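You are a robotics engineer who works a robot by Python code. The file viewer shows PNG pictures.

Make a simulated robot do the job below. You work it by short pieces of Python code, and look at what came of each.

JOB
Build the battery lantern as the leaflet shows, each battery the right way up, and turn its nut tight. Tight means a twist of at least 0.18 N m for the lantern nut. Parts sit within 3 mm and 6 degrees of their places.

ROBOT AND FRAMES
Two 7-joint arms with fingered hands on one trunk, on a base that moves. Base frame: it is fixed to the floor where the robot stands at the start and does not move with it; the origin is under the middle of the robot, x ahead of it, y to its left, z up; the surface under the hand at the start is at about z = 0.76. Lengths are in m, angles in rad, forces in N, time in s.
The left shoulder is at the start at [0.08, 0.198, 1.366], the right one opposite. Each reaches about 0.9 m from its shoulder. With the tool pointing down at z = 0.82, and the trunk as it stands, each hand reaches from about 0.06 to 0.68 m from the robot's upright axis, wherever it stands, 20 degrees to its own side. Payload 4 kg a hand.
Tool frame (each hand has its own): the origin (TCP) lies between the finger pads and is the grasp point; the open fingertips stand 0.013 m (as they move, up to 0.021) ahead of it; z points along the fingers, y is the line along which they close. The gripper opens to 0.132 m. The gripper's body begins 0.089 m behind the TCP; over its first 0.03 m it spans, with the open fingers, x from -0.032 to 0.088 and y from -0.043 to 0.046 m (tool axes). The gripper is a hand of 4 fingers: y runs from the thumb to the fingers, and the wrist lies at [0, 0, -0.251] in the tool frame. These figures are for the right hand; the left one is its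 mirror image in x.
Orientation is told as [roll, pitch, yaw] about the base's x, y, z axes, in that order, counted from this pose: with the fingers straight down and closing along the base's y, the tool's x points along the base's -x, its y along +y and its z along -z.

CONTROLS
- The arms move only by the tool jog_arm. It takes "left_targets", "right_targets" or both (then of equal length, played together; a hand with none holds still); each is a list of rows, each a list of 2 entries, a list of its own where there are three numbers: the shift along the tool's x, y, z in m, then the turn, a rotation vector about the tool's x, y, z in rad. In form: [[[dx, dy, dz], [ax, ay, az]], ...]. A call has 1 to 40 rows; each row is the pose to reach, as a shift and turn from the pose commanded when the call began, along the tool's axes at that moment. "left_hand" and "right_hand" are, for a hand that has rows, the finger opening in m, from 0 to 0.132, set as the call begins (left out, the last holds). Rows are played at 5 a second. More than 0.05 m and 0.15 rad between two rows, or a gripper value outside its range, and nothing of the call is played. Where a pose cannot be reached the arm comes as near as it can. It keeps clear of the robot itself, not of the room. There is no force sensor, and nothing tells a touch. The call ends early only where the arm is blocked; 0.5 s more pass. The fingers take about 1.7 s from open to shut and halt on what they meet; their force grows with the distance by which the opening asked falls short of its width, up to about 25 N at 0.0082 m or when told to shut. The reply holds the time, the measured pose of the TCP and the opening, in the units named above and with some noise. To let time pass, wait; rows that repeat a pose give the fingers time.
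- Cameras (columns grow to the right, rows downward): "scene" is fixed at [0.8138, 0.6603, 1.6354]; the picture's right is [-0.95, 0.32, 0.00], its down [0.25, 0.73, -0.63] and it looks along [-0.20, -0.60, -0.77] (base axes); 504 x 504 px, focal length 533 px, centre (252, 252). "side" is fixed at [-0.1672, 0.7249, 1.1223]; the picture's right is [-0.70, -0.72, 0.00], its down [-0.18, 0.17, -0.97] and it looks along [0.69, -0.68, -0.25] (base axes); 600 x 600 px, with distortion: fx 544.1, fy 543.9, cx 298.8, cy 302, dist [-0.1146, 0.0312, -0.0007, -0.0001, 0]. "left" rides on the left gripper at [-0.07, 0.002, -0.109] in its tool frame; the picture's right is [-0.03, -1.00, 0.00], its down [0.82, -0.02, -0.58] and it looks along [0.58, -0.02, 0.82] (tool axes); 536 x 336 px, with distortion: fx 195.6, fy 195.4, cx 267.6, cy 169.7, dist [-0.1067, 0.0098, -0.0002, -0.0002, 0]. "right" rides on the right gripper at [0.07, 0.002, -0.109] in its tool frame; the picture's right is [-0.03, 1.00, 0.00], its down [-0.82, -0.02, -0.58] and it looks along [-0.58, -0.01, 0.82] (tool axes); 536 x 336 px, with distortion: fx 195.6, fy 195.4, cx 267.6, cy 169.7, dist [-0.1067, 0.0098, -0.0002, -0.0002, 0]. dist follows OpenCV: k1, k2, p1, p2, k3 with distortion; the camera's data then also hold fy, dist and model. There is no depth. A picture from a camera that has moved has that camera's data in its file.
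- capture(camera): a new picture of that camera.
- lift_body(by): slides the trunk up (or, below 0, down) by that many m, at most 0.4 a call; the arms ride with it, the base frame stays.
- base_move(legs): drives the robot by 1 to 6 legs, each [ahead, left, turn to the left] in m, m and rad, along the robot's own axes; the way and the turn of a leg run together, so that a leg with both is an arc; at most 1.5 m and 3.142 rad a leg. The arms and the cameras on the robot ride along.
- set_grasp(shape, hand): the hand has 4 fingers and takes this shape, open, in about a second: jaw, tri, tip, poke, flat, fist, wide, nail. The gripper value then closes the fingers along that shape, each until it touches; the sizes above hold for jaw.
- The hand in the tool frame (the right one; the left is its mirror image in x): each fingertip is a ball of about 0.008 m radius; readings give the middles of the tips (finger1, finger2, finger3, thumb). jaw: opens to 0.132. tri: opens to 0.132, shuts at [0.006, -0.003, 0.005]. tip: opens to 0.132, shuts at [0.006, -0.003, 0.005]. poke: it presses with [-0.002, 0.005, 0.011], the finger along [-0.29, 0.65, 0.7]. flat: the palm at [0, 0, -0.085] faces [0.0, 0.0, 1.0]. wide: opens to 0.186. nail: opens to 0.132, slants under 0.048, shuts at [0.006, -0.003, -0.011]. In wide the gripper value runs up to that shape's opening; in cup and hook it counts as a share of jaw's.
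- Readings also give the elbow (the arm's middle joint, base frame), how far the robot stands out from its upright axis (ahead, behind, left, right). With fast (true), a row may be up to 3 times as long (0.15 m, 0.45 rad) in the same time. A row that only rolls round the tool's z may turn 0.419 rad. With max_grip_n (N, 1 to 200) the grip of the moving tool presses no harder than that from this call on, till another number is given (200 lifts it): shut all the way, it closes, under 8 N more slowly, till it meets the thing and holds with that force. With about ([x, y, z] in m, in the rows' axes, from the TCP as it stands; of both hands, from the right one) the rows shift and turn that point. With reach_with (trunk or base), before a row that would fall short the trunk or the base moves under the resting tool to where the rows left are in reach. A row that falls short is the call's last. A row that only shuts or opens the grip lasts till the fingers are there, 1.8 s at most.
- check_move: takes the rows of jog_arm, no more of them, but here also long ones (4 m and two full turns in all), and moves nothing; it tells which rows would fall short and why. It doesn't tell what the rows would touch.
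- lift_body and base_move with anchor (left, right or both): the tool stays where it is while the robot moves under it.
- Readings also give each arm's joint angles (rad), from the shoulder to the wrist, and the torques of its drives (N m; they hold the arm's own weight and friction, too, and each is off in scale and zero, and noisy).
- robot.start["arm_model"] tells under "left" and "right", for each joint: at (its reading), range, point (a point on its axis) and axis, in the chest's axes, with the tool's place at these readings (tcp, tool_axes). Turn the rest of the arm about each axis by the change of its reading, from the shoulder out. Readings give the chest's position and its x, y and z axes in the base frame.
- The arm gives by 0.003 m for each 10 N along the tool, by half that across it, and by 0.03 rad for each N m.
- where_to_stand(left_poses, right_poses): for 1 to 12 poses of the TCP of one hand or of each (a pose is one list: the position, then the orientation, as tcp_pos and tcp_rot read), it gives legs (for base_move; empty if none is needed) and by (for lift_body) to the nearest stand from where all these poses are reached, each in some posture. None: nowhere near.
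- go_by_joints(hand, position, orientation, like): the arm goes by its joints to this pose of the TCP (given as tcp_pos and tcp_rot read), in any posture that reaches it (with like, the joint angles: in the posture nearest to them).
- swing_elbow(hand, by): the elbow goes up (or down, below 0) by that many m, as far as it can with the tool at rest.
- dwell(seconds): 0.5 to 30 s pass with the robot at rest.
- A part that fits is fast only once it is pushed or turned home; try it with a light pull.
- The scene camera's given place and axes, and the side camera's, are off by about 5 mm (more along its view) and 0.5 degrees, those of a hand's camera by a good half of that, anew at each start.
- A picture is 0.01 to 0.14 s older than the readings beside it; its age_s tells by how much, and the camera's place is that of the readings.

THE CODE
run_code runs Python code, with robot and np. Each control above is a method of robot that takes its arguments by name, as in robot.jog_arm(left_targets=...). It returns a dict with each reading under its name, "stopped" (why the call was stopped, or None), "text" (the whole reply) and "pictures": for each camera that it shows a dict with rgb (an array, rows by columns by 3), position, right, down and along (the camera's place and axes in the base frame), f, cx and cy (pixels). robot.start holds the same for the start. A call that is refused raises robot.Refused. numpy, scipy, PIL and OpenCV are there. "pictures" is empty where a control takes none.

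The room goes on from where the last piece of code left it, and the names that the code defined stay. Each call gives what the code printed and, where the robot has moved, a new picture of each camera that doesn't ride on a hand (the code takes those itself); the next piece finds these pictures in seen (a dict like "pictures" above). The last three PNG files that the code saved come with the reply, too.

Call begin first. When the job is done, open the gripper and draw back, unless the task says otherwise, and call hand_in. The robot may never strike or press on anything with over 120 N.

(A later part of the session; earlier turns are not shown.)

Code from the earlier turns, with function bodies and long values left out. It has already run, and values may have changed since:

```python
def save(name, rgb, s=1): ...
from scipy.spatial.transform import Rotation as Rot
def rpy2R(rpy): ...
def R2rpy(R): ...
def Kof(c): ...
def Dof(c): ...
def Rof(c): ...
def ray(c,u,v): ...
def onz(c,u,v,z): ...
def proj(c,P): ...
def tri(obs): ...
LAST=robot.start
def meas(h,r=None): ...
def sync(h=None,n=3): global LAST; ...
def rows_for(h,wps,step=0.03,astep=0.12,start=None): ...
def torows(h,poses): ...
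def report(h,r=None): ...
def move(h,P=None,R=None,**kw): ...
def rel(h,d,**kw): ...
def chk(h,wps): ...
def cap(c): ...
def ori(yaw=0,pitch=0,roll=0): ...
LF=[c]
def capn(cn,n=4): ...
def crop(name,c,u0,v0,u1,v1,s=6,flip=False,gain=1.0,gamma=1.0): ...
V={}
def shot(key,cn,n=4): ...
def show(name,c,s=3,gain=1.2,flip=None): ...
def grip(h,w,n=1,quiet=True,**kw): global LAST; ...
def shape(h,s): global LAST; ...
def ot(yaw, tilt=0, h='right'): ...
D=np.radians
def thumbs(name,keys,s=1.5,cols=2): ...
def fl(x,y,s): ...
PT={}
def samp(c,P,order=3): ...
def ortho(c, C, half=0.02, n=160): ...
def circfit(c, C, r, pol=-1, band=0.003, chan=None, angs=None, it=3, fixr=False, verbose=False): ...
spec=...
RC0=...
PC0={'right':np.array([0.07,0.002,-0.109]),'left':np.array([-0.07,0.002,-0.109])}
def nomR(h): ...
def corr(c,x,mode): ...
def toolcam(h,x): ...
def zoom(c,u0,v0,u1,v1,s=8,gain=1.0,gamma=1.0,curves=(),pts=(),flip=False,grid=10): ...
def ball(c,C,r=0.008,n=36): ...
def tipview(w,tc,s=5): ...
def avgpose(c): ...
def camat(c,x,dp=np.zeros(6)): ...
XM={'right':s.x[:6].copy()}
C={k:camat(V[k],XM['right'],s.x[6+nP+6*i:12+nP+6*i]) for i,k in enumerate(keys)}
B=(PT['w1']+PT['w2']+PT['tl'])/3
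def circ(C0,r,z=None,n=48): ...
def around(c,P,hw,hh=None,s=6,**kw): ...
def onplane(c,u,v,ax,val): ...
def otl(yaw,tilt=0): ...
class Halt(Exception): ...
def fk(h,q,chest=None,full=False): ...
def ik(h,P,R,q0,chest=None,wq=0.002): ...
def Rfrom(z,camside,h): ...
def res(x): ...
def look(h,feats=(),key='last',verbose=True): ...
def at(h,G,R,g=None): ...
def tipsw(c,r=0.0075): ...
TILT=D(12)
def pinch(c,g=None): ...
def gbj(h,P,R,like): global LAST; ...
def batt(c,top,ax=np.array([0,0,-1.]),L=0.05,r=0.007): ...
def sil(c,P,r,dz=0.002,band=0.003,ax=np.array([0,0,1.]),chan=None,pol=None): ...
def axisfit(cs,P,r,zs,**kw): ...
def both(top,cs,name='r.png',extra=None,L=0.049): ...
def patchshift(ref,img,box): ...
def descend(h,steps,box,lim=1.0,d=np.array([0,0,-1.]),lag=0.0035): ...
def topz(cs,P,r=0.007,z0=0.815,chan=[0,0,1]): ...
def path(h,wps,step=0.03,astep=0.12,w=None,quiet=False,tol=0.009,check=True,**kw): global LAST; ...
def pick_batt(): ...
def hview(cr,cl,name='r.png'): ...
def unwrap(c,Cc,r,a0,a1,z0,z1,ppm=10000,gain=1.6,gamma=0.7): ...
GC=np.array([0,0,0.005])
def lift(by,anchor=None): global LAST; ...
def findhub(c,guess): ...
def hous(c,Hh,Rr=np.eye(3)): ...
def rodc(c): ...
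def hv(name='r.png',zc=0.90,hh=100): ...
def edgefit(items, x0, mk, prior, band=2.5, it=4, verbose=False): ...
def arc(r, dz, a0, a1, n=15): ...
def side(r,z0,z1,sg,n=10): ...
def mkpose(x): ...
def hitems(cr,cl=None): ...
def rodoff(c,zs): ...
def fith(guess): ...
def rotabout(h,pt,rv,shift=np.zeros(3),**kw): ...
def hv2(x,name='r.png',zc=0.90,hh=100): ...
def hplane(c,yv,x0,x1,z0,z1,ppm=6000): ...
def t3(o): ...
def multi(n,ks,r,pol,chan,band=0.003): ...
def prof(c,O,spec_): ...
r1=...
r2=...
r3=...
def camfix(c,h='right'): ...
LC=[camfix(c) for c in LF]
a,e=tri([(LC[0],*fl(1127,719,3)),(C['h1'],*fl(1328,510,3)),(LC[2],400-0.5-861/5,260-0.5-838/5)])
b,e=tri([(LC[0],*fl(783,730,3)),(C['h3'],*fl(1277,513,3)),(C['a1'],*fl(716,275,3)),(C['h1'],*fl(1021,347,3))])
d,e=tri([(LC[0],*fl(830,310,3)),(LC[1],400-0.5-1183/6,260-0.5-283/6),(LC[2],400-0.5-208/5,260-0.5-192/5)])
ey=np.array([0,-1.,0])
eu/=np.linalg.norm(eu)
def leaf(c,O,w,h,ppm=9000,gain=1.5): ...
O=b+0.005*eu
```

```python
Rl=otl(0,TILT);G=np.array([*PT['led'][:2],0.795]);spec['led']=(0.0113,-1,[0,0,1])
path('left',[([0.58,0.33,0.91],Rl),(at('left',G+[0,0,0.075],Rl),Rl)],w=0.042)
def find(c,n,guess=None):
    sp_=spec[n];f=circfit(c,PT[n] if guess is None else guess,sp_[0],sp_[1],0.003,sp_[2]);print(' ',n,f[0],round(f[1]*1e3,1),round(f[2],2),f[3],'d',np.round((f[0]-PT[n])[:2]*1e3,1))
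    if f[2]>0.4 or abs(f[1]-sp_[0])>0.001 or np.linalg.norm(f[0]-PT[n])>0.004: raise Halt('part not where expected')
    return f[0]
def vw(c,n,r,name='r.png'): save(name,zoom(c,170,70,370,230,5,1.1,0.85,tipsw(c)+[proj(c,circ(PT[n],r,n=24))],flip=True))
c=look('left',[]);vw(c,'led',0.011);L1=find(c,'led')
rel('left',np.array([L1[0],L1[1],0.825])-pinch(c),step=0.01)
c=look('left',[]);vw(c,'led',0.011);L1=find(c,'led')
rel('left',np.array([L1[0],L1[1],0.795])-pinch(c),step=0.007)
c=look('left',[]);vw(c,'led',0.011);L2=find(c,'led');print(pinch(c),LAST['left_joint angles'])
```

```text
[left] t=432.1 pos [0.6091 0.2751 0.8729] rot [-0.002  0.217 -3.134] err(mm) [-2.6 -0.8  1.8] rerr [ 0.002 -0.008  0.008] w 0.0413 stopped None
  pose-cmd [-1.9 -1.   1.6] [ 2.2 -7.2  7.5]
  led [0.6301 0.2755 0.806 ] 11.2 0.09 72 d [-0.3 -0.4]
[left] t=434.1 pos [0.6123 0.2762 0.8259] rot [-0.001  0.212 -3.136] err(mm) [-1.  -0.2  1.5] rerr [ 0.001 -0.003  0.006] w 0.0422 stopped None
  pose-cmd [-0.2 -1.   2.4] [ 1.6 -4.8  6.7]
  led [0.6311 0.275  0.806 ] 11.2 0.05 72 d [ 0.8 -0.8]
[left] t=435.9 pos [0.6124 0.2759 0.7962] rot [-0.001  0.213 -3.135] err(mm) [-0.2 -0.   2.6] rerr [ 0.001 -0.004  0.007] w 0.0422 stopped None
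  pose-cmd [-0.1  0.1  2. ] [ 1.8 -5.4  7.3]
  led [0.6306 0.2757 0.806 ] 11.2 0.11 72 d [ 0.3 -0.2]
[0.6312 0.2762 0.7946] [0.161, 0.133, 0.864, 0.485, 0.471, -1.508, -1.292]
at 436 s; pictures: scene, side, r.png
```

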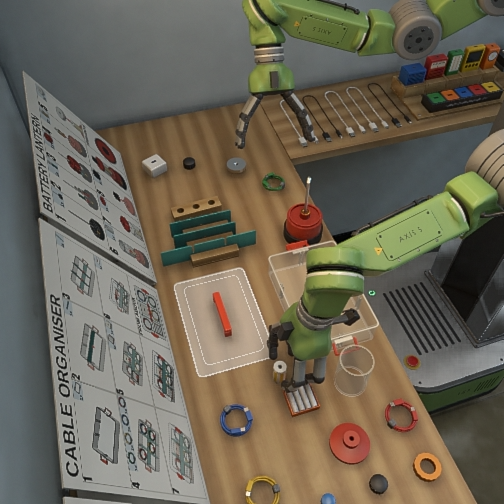

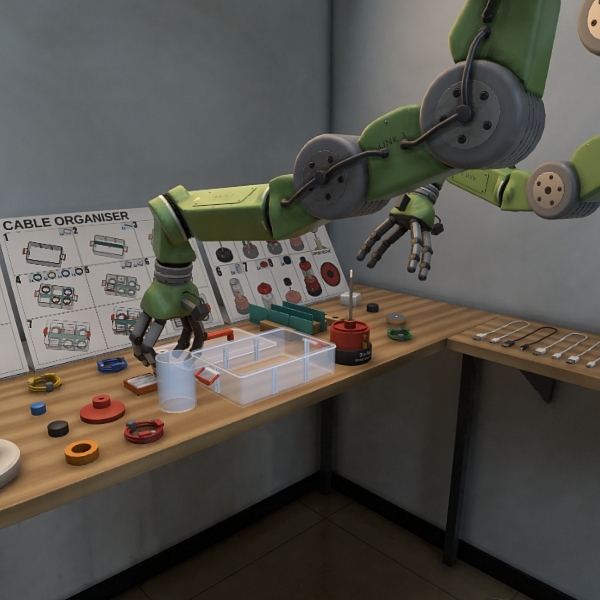

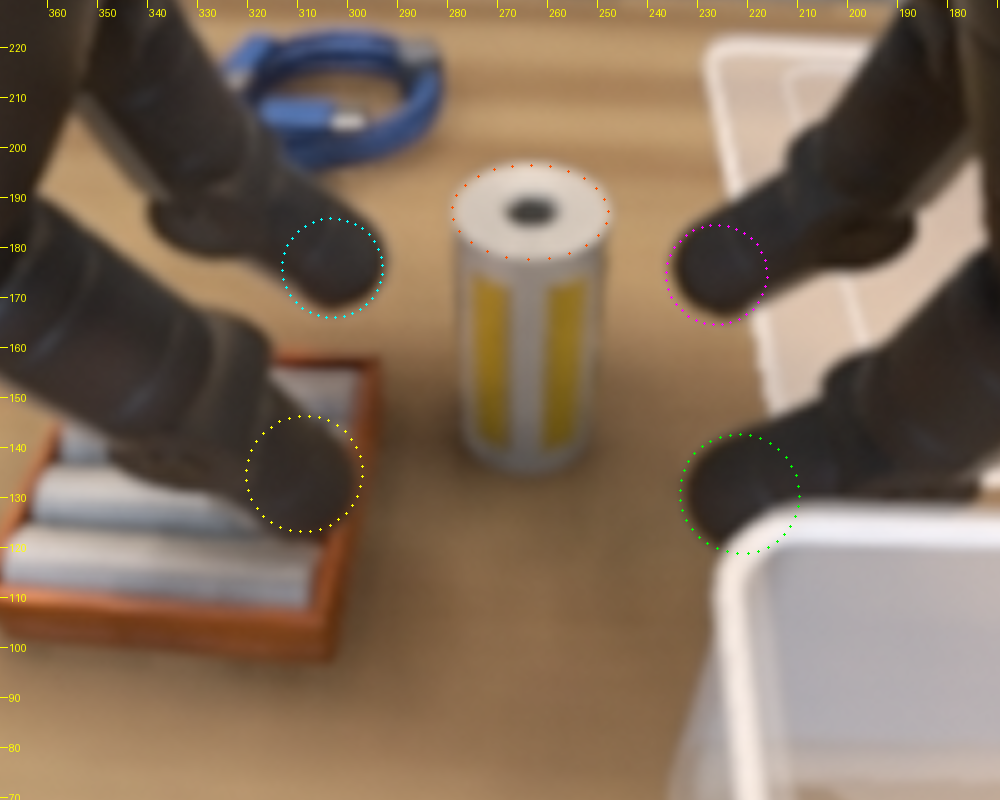

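```python
rel('left',[-0.0005,-0.0005,0],quiet=True)
grip('left',0.029,n=2,max_grip_n=5)
grip('left',0.0,n=8,quiet=False,max_grip_n=5)
grip('left',0.0,n=3,quiet=False,max_grip_n=10)
c=look('left',[]);L3=find(c,'led');Pg,Rg=c['pose'];lT=Rg.T@(L3-Pg);print(lT);refL=c['rgb']
rel('left',[0,0,0.01],step=0.004,quiet=True);rel('left',[0,0,0.09],step=0.015)
sh=patchshift(refL,capn('left')['rgb'],(252,155,275,195));print(sh)
assert sh[1]>0.8 and np.abs(sh[0]).max()<2
Rli=otl(D(-20),TILT)
path('left',[([0.55,0.15,0.975],Rli),(at('left',[B[0]+0.01,B[1]+0.04,0.995],Rli,lT),Rli),(at('left',[B[0],B[1],0.988],Rli,lT),Rli)],step=0.02)
print(LAST['left_joint angles'])
move('right',[0.47,-0.145,0.915],ot(D(80),0.65))
cr=look('right',[]);cl=look('left',[])
def cylv(O,prof_,A=np.array([0,0,1.]),name='r.png',zc=0.94,hh=70,hw=50,s=7,gain=1.2):
    Rr=Rot.from_rotvec(np.cross([0,0,1],A)).as_matrix();t=np.linspace(0,2*np.pi,32,endpoint=False);ring=np.stack([np.cos(t),np.sin(t),0*t],-1);ims=[]
    for c in(cr,cl):
        u,v=proj(c,[B[0],B[1],zc]);v=np.clip(v,hh+1,335-hh)
        ims.append(zoom(c,int(u)-hw,int(v)-hh,int(u)+hw,int(v)+hh,s,gain,0.8,[np.vstack([proj(c,O+(ring*r+[0,0,dz])@Rr.T) for r,dz in prof_]),np.vstack([proj(c,circ(B,0.003,z,10)) for z in(0.86,0.9,0.9315)]),proj(c,circ(B,0.011,0.8365,24))],flip=True))
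    save(name,np.hstack(ims))
O=cl['pose'][0]+cl['pose'][1]@lT;print(O,(O-B)*1e3);LP=[(0.011,0),(0.011,-0.045)];cylv(O,LP)
```

```text
left w 0.0037 [[-0.0188, 0.008, 0.0049], [0.018, 0.0171, 0.0048], [0.0178, -0.0156, 0.0054], [-0.0172, -0.0041, 0.0039]] None
left w 0.0029 [[-0.0183, 0.008, 0.0051], [0.0182, 0.0157, 0.0049], [0.0178, -0.0156, 0.0054], [-0.0172, -0.0041, 0.0039]] None
  pose-cmd [ 0.6 -0.8  0.8] [ 1.4 -5.8  7.8]
  led [0.6293 0.2741 0.806 ] 11.3 0.1 72 d [-1.1 -1.7]
[ 0.0186  0.0006 -0.0078]
[left] t=444.9 pos [0.611  0.2766 0.8956] rot [-0.002  0.216 -3.134] err(mm) [-1.1  1.2  2. ] rerr [ 0.002 -0.007  0.008] w 0.0029 stopped None
(array([0., 0.]), 0.9954242706298828)
[left] t=450.0 pos [ 0.4464 -0.0193  0.9781] rot [-0.002  0.211  2.797] err(mm) [-1.5 -1.1  1.6] rerr [ 0.001 -0.002  0.005] w 0.0029 stopped None
[-0.56, -0.565, 1.662, 0.848, 0.703, -2.157, -0.62]
[right] t=450.7 pos [ 0.4708 -0.1463  0.9157] rot [-0.004 -0.65   1.4  ] err(mm) [ 0.8 -1.3  0.7] rerr [-0.001 -0.003  0.001] w 0.1305 stopped None
  pose-cmd [-0.3  0.1 -1. ] [ 0.4 -1.6  2.8]
  pose-cmd [-0.7 -0.8  1.1] [ 1.2 -2.1  2.6]
[ 0.4625 -0.0252  0.9891] [ -0.7522  -0.7581 189.9226]
at 452 s; pictures: scene, side, r.png
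```

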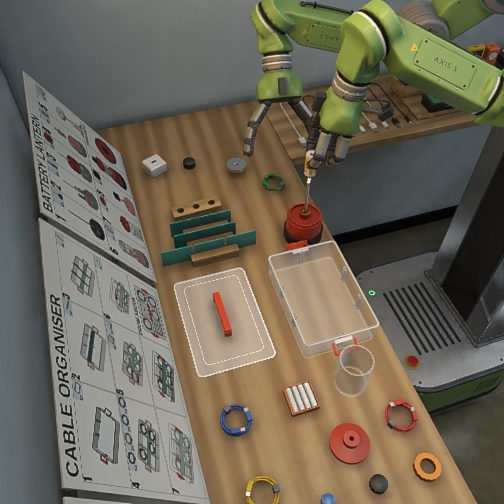

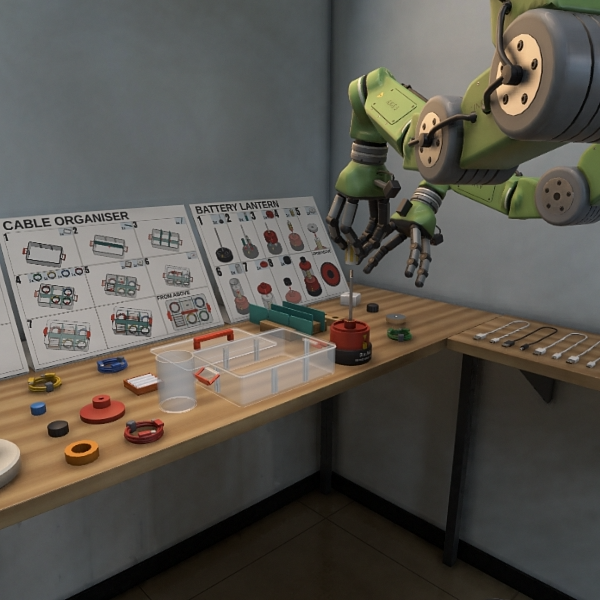

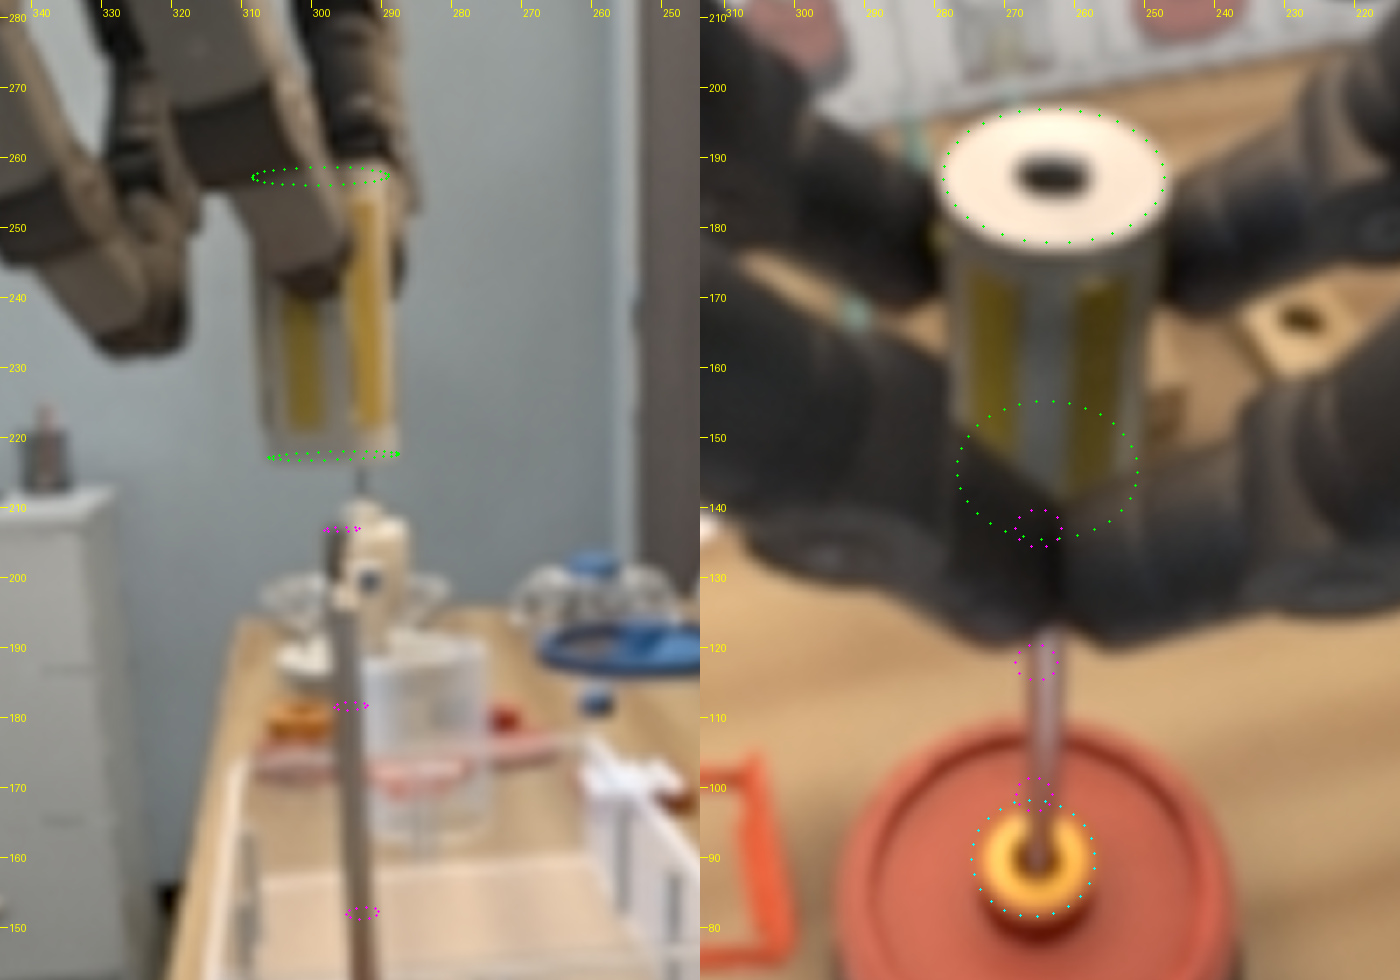

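```python
rel('left',[0.0004,0,-0.008],step=0.004)
cr=look('right',[]);cl=look('left',[])
def offs(c,r,zs,band=0.0018,chan=None,lab=''):
    o=[sil(c,[B[0],B[1],z],r,band=band,chan=chan) for z in zs];print('  ',lab,c['name'],[(round(float(a)*1e3,2),round(float(b)*1e3,1)) for a,b,n in o]);return np.median([a for a,b,n in o]),o[0][2][:2]
def solve2(a,na,b,nb): 
    d=np.linalg.solve(np.array([na,nb]),[a,b]);print('  part-rod mm',(d*1e3).round(2));return d
O=cl['pose'][0]+cl['pose'][1]@lT;print(O)
r1,n1=offs(cr,0.003,(0.85,0.86,0.87,0.89,0.905,0.912),lab='rod');p1,_=offs(cr,0.011,O[2]-np.array([0.042,0.036,0.03]),lab='led')
r2,n2=offs(cl,0.003,(0.865,0.875,0.885,0.895),lab='rod');p2,_=offs(cl,0.011,O[2]-np.array([0.034,0.028,0.022]),lab='led')
f=circfit(cl,O,0.0113,-1,0.002,[0,0,1]);print('top',(f[0]-B)[:2]@n2*1e3)
d=solve2(p1-r1,n1,p2-r2,n2);cylv(O,LP)
```

```text
[left] t=452.7 pos [ 0.4481 -0.0185  0.9696] rot [-0.002  0.211  2.795] err(mm) [-0.2 -0.3  1.1] rerr [ 0.001 -0.002  0.003] w 0.0029 stopped None
  pose-cmd [-0.2  0.1 -1.1] [ 0.4 -1.5  2.9]
  pose-cmd [-0.4 -0.3  0.8] [ 1.5 -1.   2.3]
[ 0.4633 -0.0247  0.9808]
   rod right [(0.45, 2.6), (0.63, 2.4), (0.62, 2.7), (0.94, 2.9), (0.6, 2.7), (0.82, 2.6)]
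   led right [(0.42, 11.3), (0.8, 11.2), (1.59, 10.6)]
   rod left [(-0.9, 3.1), (-0.71, 1.9), (-1.15, 3.1), (-1.37, 3.0)]
   led left [(0.02, 11.2), (-0.3, 11.5), (0.03, 11.4)]
top -0.22453508814746287
  part-rod mm [-0.11  1.16]
at 454 s; pictures: scene, side, r.png
```

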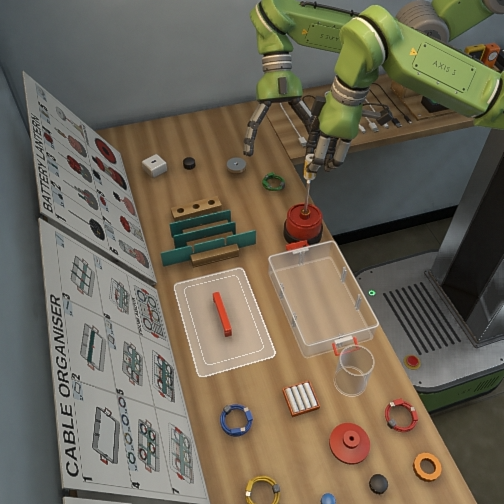

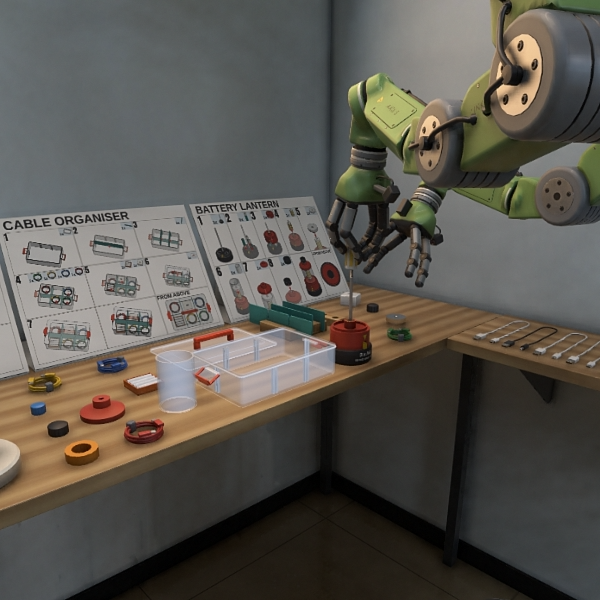

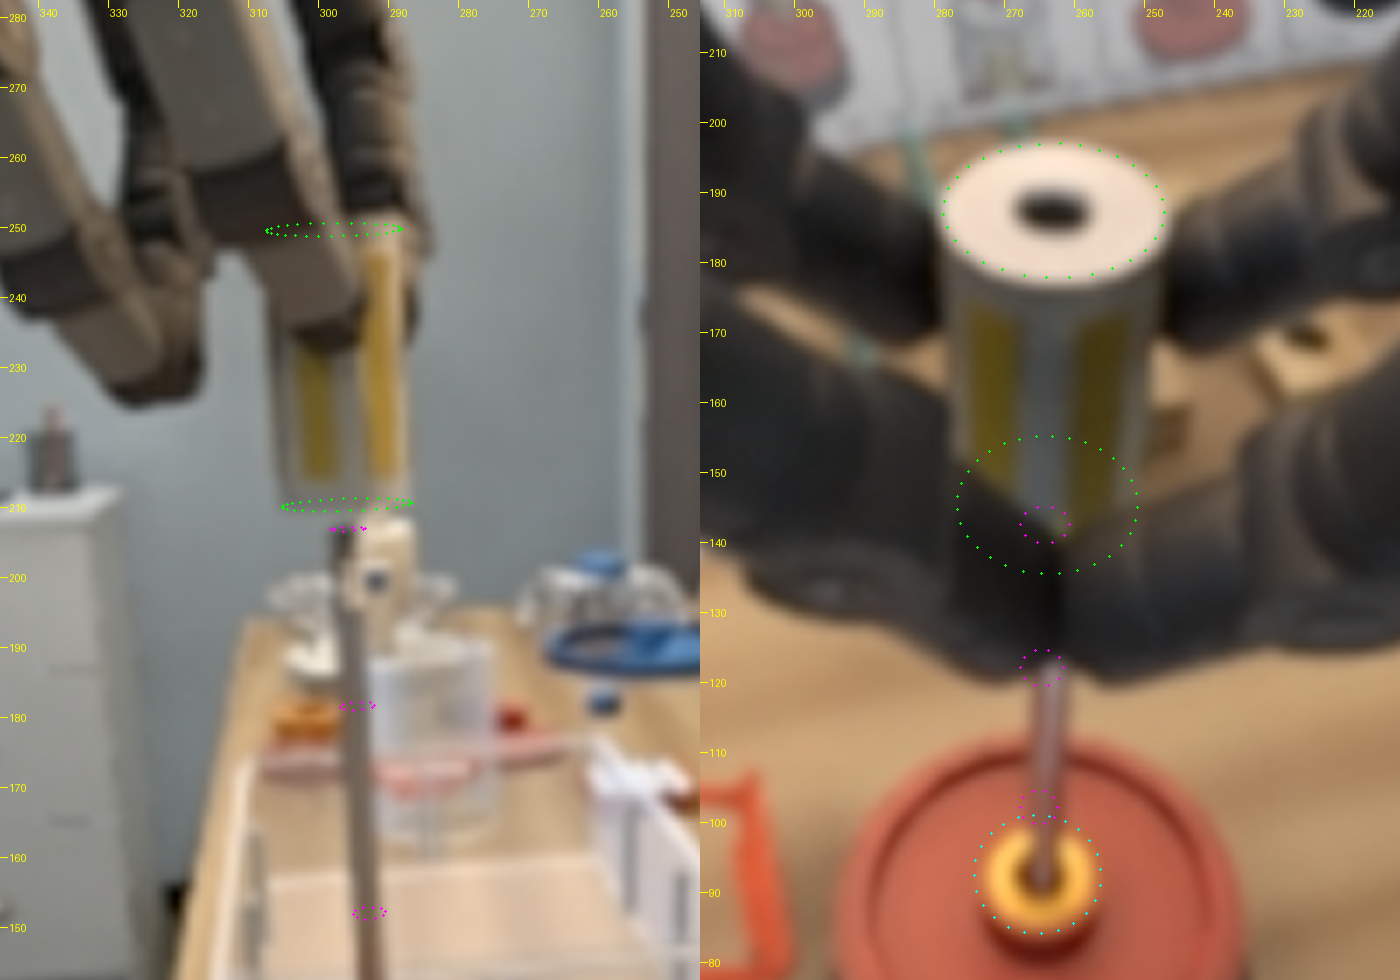

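```python
rel('left',[0,-0.001,0],quiet=True)
BOXL=(252,160,275,195)
ok=descend('left',[0.003,0.003,0.004,0.008,0.012],BOXL,lim=1.2,lag=0.003)
cr=look('right',[]);cl=look('left',[]);O=cl['pose'][0]+cl['pose'][1]@lT;print(O);cylv(O,LP,zc=0.92)
```

```text
z 0.9655 lag [ 0.5 -0.7  2.3] shift [0. 0.] 1.0 dtq [ 0.2 -0.9  0.1  0.3 -0.   0. ]
z 0.9625 lag [-1.4  0.2  0.5] shift [0. 0.] 1.0 dtq [-0.  -0.5  0.2  0.3  0.   0. ]
z 0.9585 lag [ 0.  -2.   0.8] shift [0. 0.] 1.0 dtq [ 0.1  0.3 -0.   0.1 -0.   0. ]
z 0.9505 lag [-0.3 -0.7 -0.9] shift [0.25 0.  ] 1.0 dtq [ 0.  -1.1  0.3  0.2  0.1 -0.1]
z 0.9385 lag [ 0.4 -0.5  2.4] shift [0.   0.25] 1.0 dtq [ 0.1 -0.2  0.3  0.2 -0.   0. ]
  pose-cmd [-0.2  0.1 -1.1] [ 0.4 -1.5  2.9]
  pose-cmd [ 0.6 -0.   0.9] [ 1.1 -0.8  2. ]
[ 0.4643 -0.0254  0.9509]
at 460 s; pictures: scene, side, r.png
```

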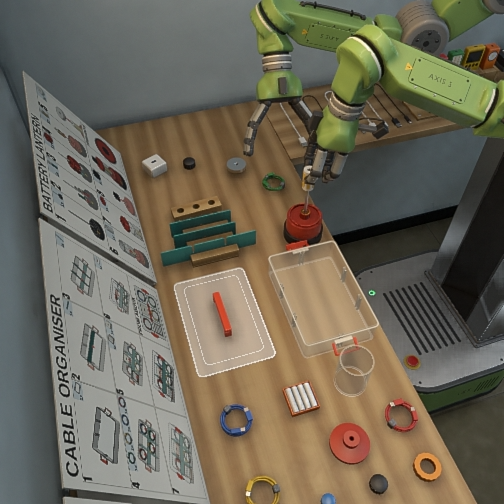

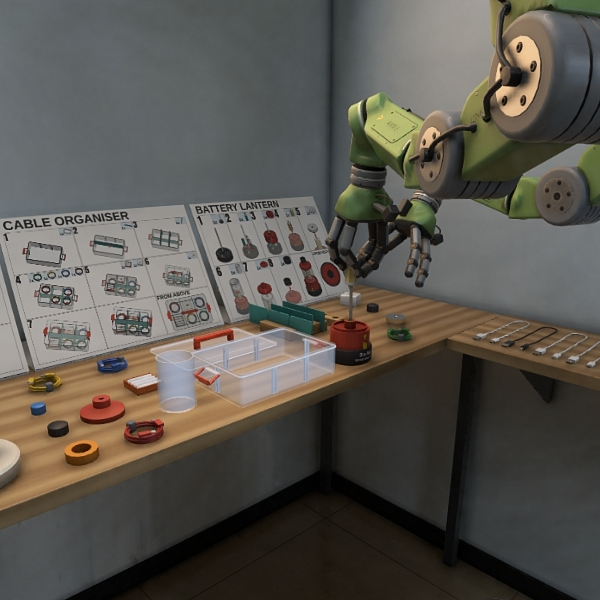

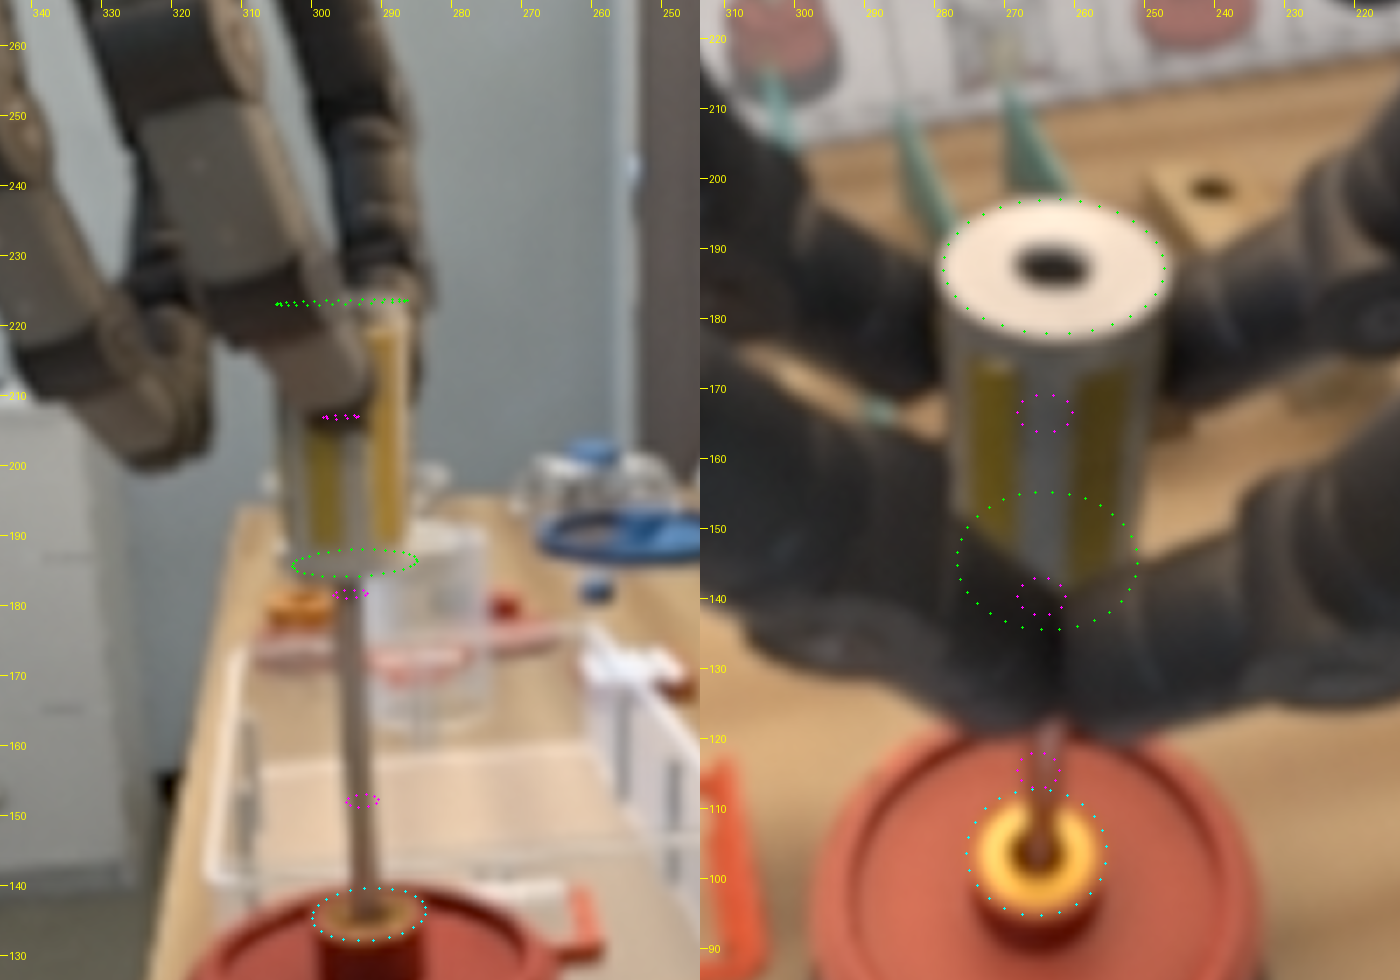

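```python
rel('left',[-0.0008,0,0],quiet=True)
BOXL=(252,152,275,180)
ok=descend('left',[0.015,0.015,0.015,0.015,0.006,0.003,0.0015],BOXL,lim=1.5,lag=0.004)
cr=look('right',[]);cl=look('left',[]);O=cl['pose'][0]+cl['pose'][1]@lT;print(O);cylv(O,LP,zc=0.88,name='r2.png')
if O[2]<0.8845:
    grip('left',0.04,n=3,quiet=False)
    u=np.array([np.cos(D(-20)),np.sin(D(-20)),0])
    rel('left',[0,0,0.02],step=0.007,quiet=True);rel('left',-0.03*u+[0,0,0.02],step=0.01)
    cr=look('right',[]);cl=look('left',[])
    T,e=topz((cr,cl),B,r=0.0113,z0=0.8815);print(T,e);cylv(T,LP,zc=0.88)
```

```text
z 0.9235 lag [-0.6 -1.9 -2.4] shift [0.25 0.  ] 0.99 dtq [-0.2 -0.8  0.1  0.   0.1  0.1]
z 0.9085 lag [-1.9  0.5 -2. ] shift [ 0.25 -0.25] 0.99 dtq [ 0.4 -0.9 -0.6  0.1 -0.  -0.1]
z 0.8935 lag [ 0.3 -1.2 -1.5] shift [0.25 0.  ] 0.98 dtq [-0.1 -0.7 -0.4  0.2 -0.   0.1]
z 0.8785 lag [-1.1 -1.4 -1.1] shift [ 0.25 -0.5 ] 0.98 dtq [-0.1 -0.2 -0.4  0.1  0.1  0.2]
z 0.8725 lag [-2.3  0.4 -1.8] shift [ 0.25 -0.5 ] 0.99 dtq [-0.2  0.5 -0.5 -0.  -0.1  0.1]
z 0.8695 lag [-1.4 -1.2 -2.1] shift [ 0.25 -0.25] 0.98 dtq [-0.2 -0.5 -0.8 -0.2  0.   0.1]
z 0.868 lag [-1.2 -1.  -1.1] shift [0. 0.] 0.98 dtq [-0.3 -1.4 -2.7 -1.   0.1  0. ]
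  pose-cmd [-0.4  0.2 -1. ] [ 0.4 -1.6  2.9]
  pose-cmd [ 1.  -1.1  1.1] [-0.6 -2.8  1.4]
[ 0.4638 -0.0264  0.8806]
left w 0.0395 [[-0.0183, 0.0274, 0.0047], [0.0181, 0.028, 0.0056], [0.0184, -0.0281, 0.0049], [-0.0177, -0.0278, 0.0056]] None
[left] t=474.9 pos [ 0.4193 -0.0089  0.9103] rot [-0.003  0.211  2.795] err(mm) [ 0.  -0.   2.3] rerr [ 0.002 -0.002  0.003] w 0.0395 stopped None
  pose-cmd [-0.2  0.2 -1. ] [ 0.3 -1.6  2.9]
  pose-cmd [0.7 0.  1.5] [ 1.8 -1.8  2.6]
   right [ 0.4619 -0.0219  0.8815] 11.6 0.43
   left [ 0.463  -0.025   0.8815] 11.6 0.13
[ 0.4618 -0.0246  0.8825] [0.00010522301170360558, 0.00010522301170365712]
at 476 s; pictures: scene, side, r2.png, r.png
```

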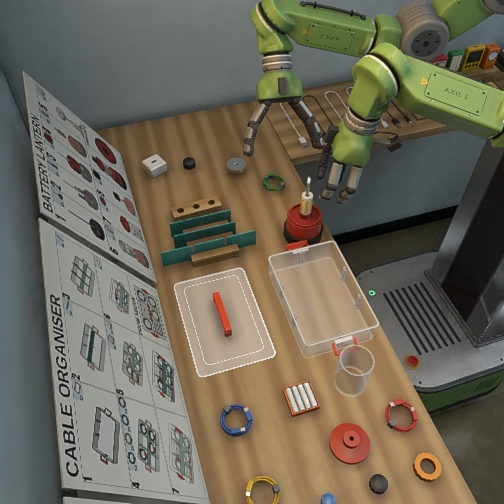

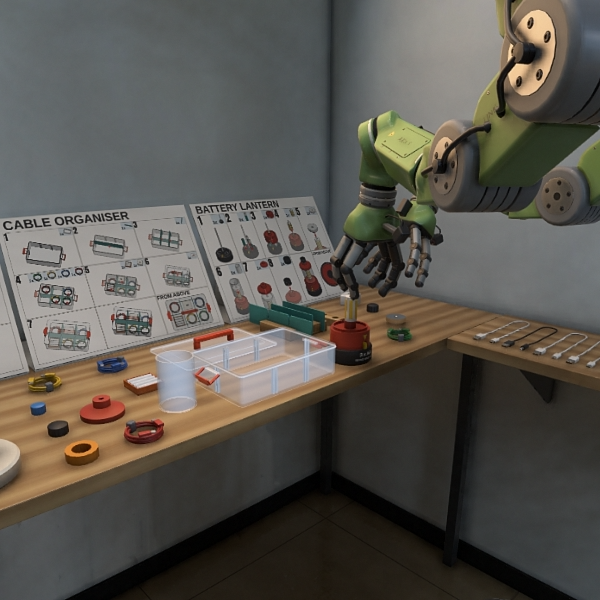

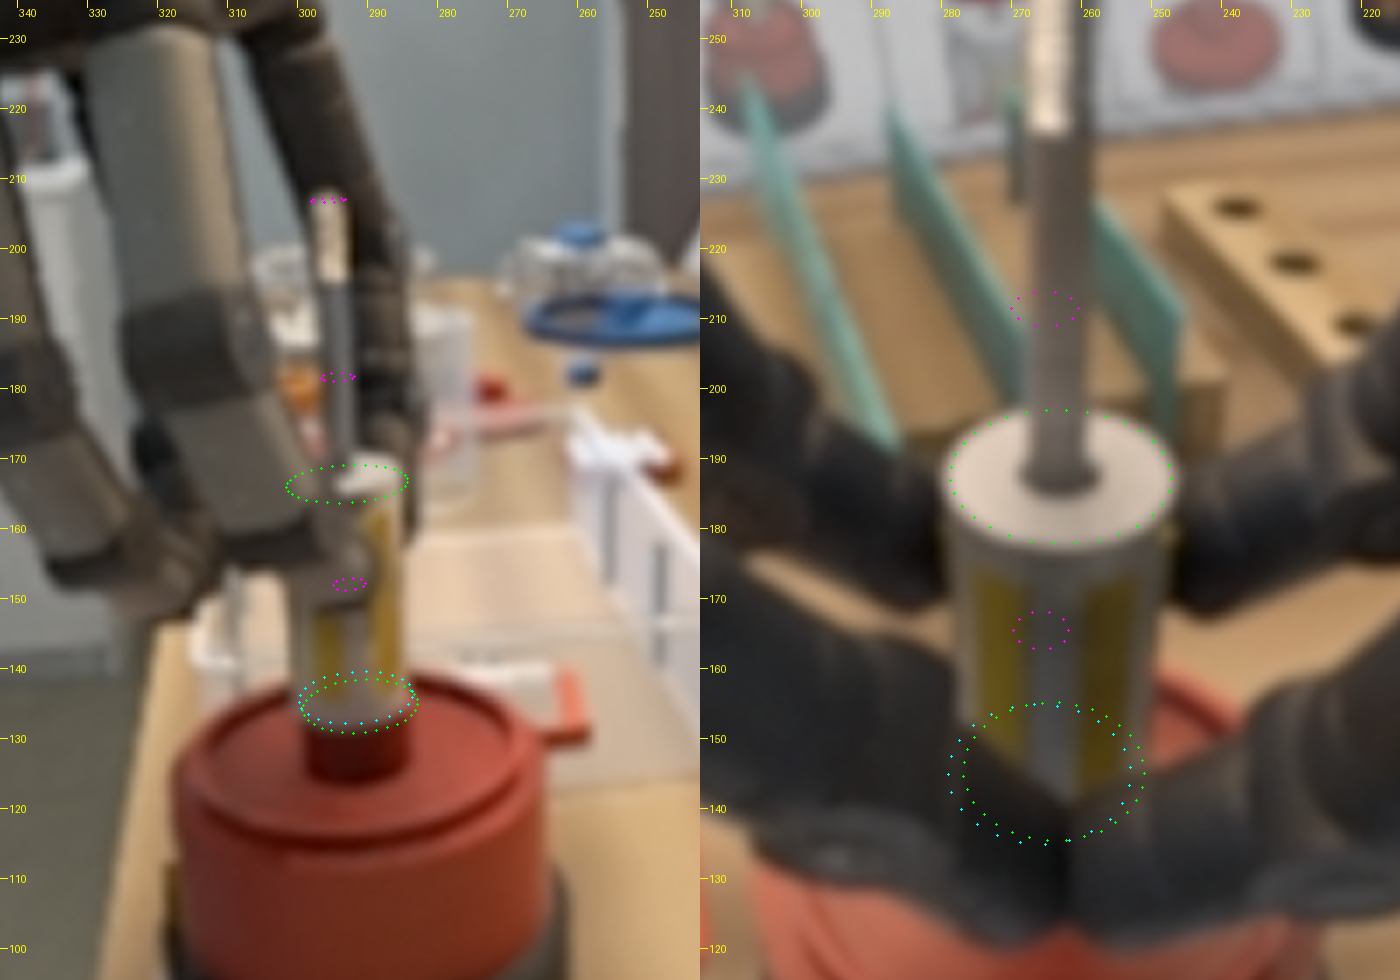

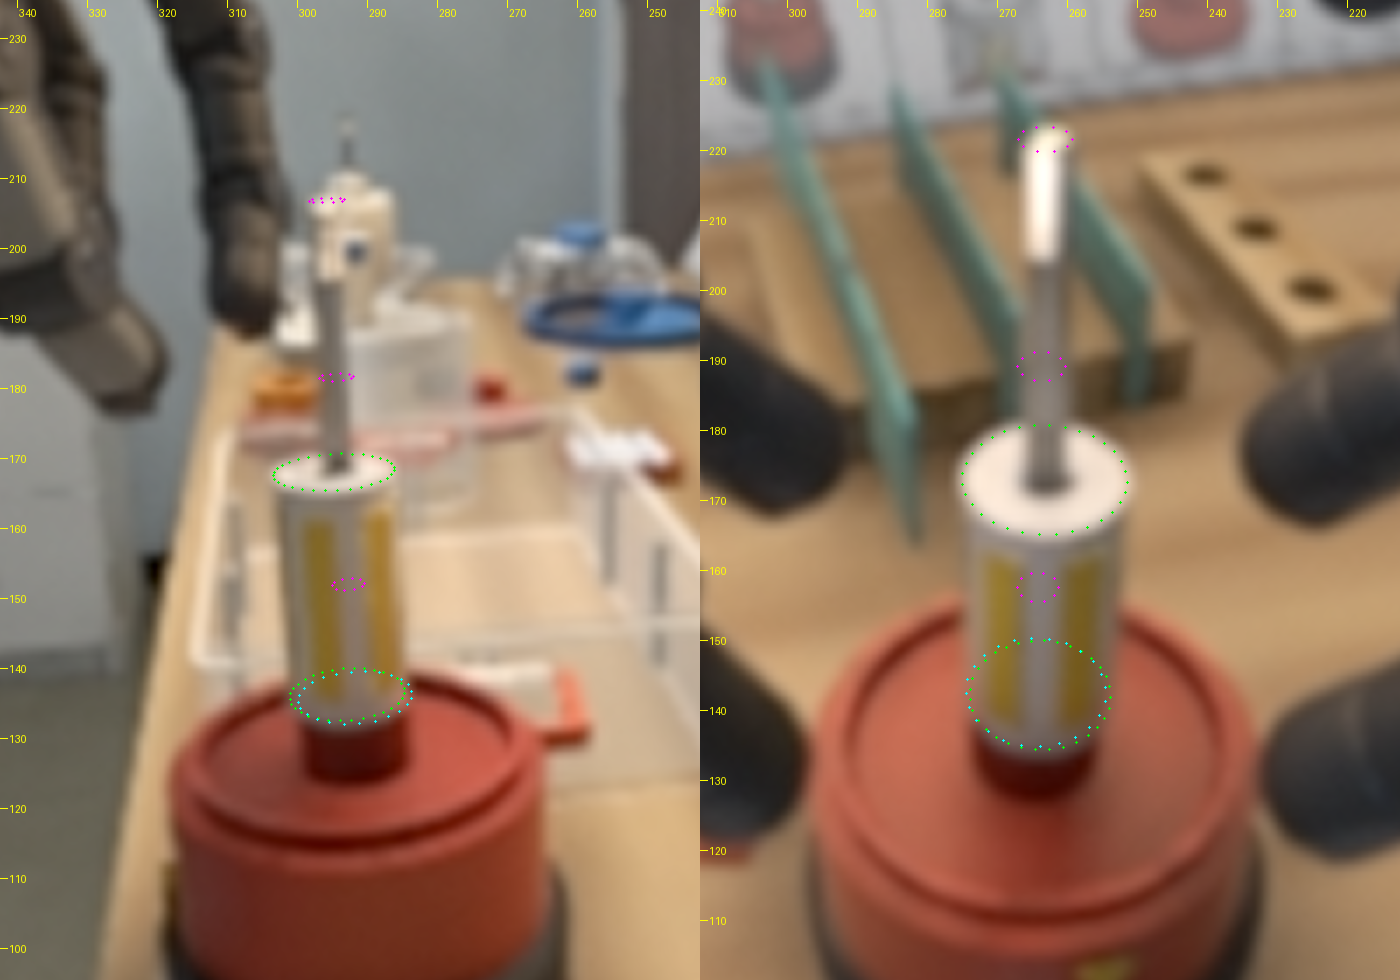

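```python
path('left',[([0.43,0.07,0.93],otl(D(-45),0.35)),([0.465,0.11,0.905],otl(D(-88),0.7))],w=0.132,step=0.02)
Rr_=ot(D(20),0)
path('right',[([0.50,-0.22,0.90],ot(D(50),0.3)),(at('right',[*PT['refl'][:2],0.83],Rr_,GC),Rr_)],w=0.062,step=0.02)
c=look('right',[]);F1=find(c,'refl');print(LAST['right_joint angles'])
sd=capn('side',8);cl=look('left',[])
RP=[(0.023,0.7784),(0.023,0.770),(0.011,0.761)]
save('r.png',np.hstack([around(sd,PT['refl']-[0,0,0.008],20,20,12,gain=1.5,gamma=0.8,flip=False),around(C['h1'],PT['refl']-[0,0,0.008],30,30,8,gain=1.3,gamma=0.8,curves=[prof(C['h1'],PT['refl'],RP)]),around(C['a9'],PT['refl']-[0,0,0.008],30,30,8,gain=1.3,gamma=0.8,curves=[prof(C['a9'],PT['refl'],RP)])]))
vw(c,'refl',0.023,'r2.png')
```

```text
[left] t=479.3 pos [0.4656 0.1106 0.9057] rot [-0.007  0.699  1.612] err(mm) [0.6 0.6 0.7] rerr [ 0.001 -0.005  0.011] w 0.1316 stopped None
[right] t=482.3 pos [ 0.5346 -0.2712  0.8361] rot [-0.002 -0.003  0.35 ] err(mm) [-0.9  0.9  1.1] rerr [-0.001 -0.004  0.001] w 0.0617 stopped None
  pose-cmd [-0.6  1.3  0.2] [ 1.6  1.3 -1.2]
  refl [ 0.5358 -0.2721  0.7784] 23.3 0.1 71 d [ 0.3 -0. ]
[0.161, -0.021, 0.922, 0.782, 0.7, -2.066, -1.382]
  pose-cmd [ 0.5 -0.   0.4] [ 0.1 -5.3 10.4]
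at 483 s; pictures: scene, side, r.png, r2.png
```

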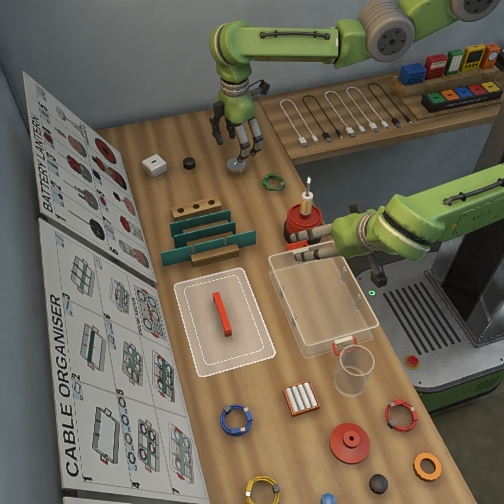

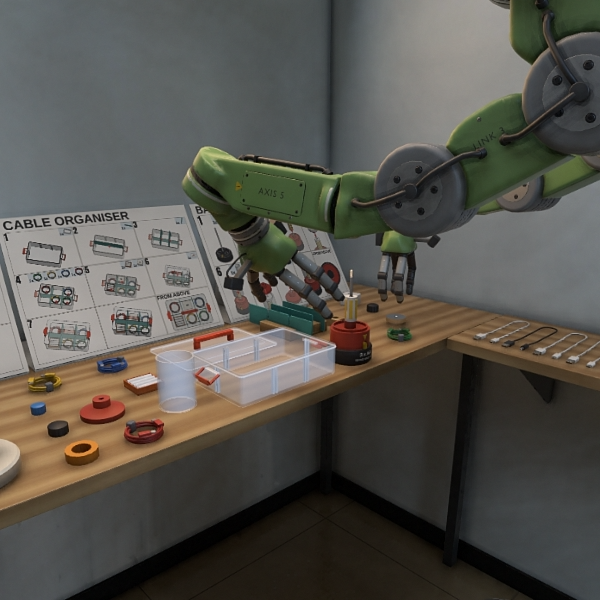

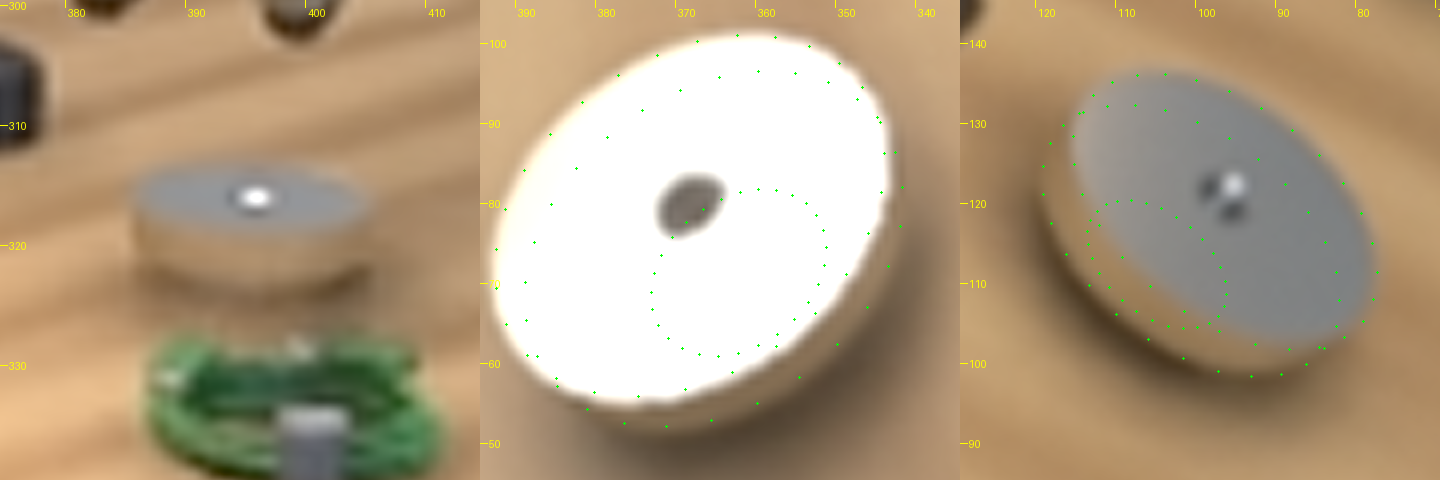

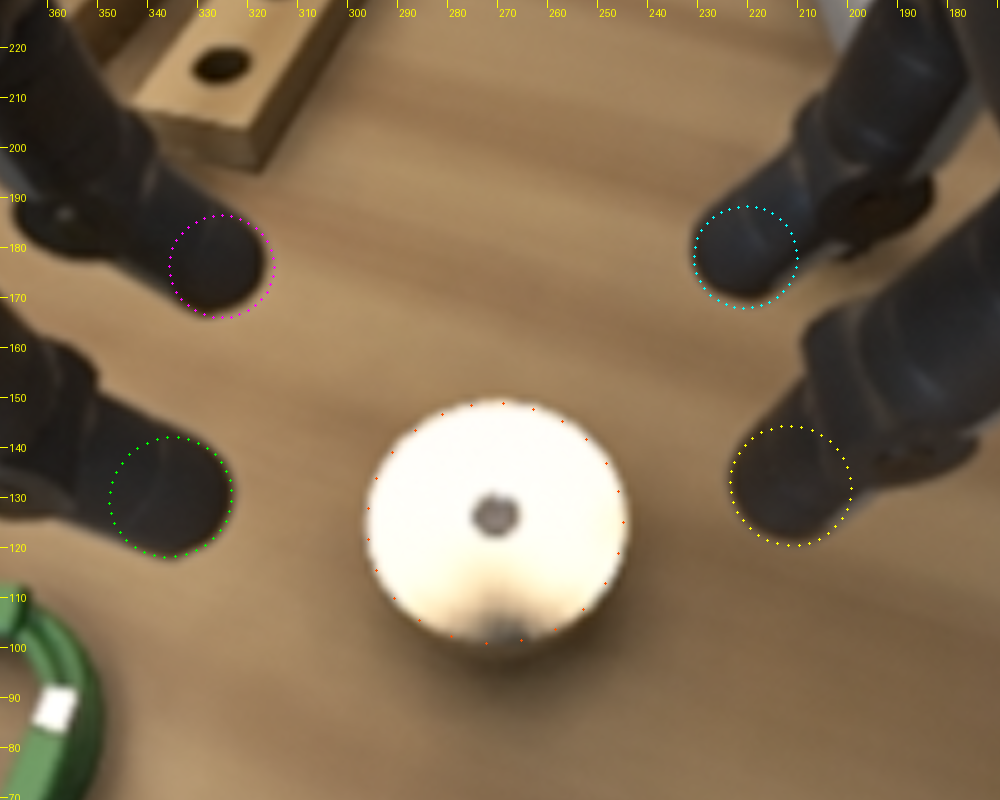

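```python
grip('right',0.052)
rel('right',np.array([F1[0],F1[1],0.795])-pinch(c,GC),step=0.01)
c=look('right',[]);F1=find(c,'refl')
rel('right',np.array([F1[0],F1[1],0.7738])-pinch(c,GC),step=0.006)
c=look('right',[]);F2=find(c,'refl');print(pinch(c,GC));vw(c,'refl',0.023,'r2.png')
dd=np.array([F2[0],F2[1],0.7738])-pinch(c,GC)
if np.linalg.norm(dd)>0.0012: rel('right',dd*0.7)
grip('right',0.038,n=2,max_grip_n=5)
grip('right',0.0,n=8,quiet=False,max_grip_n=6)
grip('right',0.0,n=3,quiet=False,max_grip_n=9)
c=look('right',[]);vw(c,'refl',0.023);F3=circfit(c,F2,0.023,0,0.003)[0];print(F3,pinch(c,GC))
Pg,Rg=c['pose'];fT=Rg.T@(F3-Pg);refF=c['rgb'];print(fT)
```

```text
[right] t=485.5 pos [ 0.5366 -0.273   0.7993] rot [ 0.001 -0.001  0.348] err(mm) [ 0.2  0.4 -0.5] rerr [ 0.001 -0.001 -0.001] w 0.0527 stopped None
  pose-cmd [ 0.5  0.4 -0.4] [ 1.6 -0.5 -0.7]
  refl [ 0.5357 -0.2718  0.7784] 23.2 0.1 68 d [0.3 0.2]
[right] t=487.1 pos [ 0.5363 -0.2737  0.7792] rot [ 0.001 -0.001  0.348] err(mm) [ 1.1 -1.5  0. ] rerr [ 0.001 -0.001 -0.001] w 0.0527 stopped None
  pose-cmd [ 1.2 -0.8 -0.6] [ 1.  -0.5 -1.1]
  refl [ 0.536  -0.2727  0.7784] 23.2 0.11 70 d [ 0.5 -0.7]
[ 0.5364 -0.273   0.7736]
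right w 0.0261 [[0.0172, 0.0207, 0.0043], [-0.0181, 0.0178, 0.0039], [-0.0179, -0.021, 0.0049], [0.0183, -0.0178, 0.004]] None
right w 0.0242 [[0.0185, 0.0201, 0.0051], [-0.0177, 0.0171, 0.0043], [-0.0179, -0.021, 0.0049], [0.0187, -0.0158, 0.0037]] None
  pose-cmd [ 1.1 -0.8 -0.7] [ 1.5 -0.3 -1.1]
[ 0.5368 -0.2725  0.7784] [ 0.5363 -0.273   0.7735]
[-0.0006  0.0003  0.0001]
at 492 s; pictures: scene, side, r2.png, r.png
```

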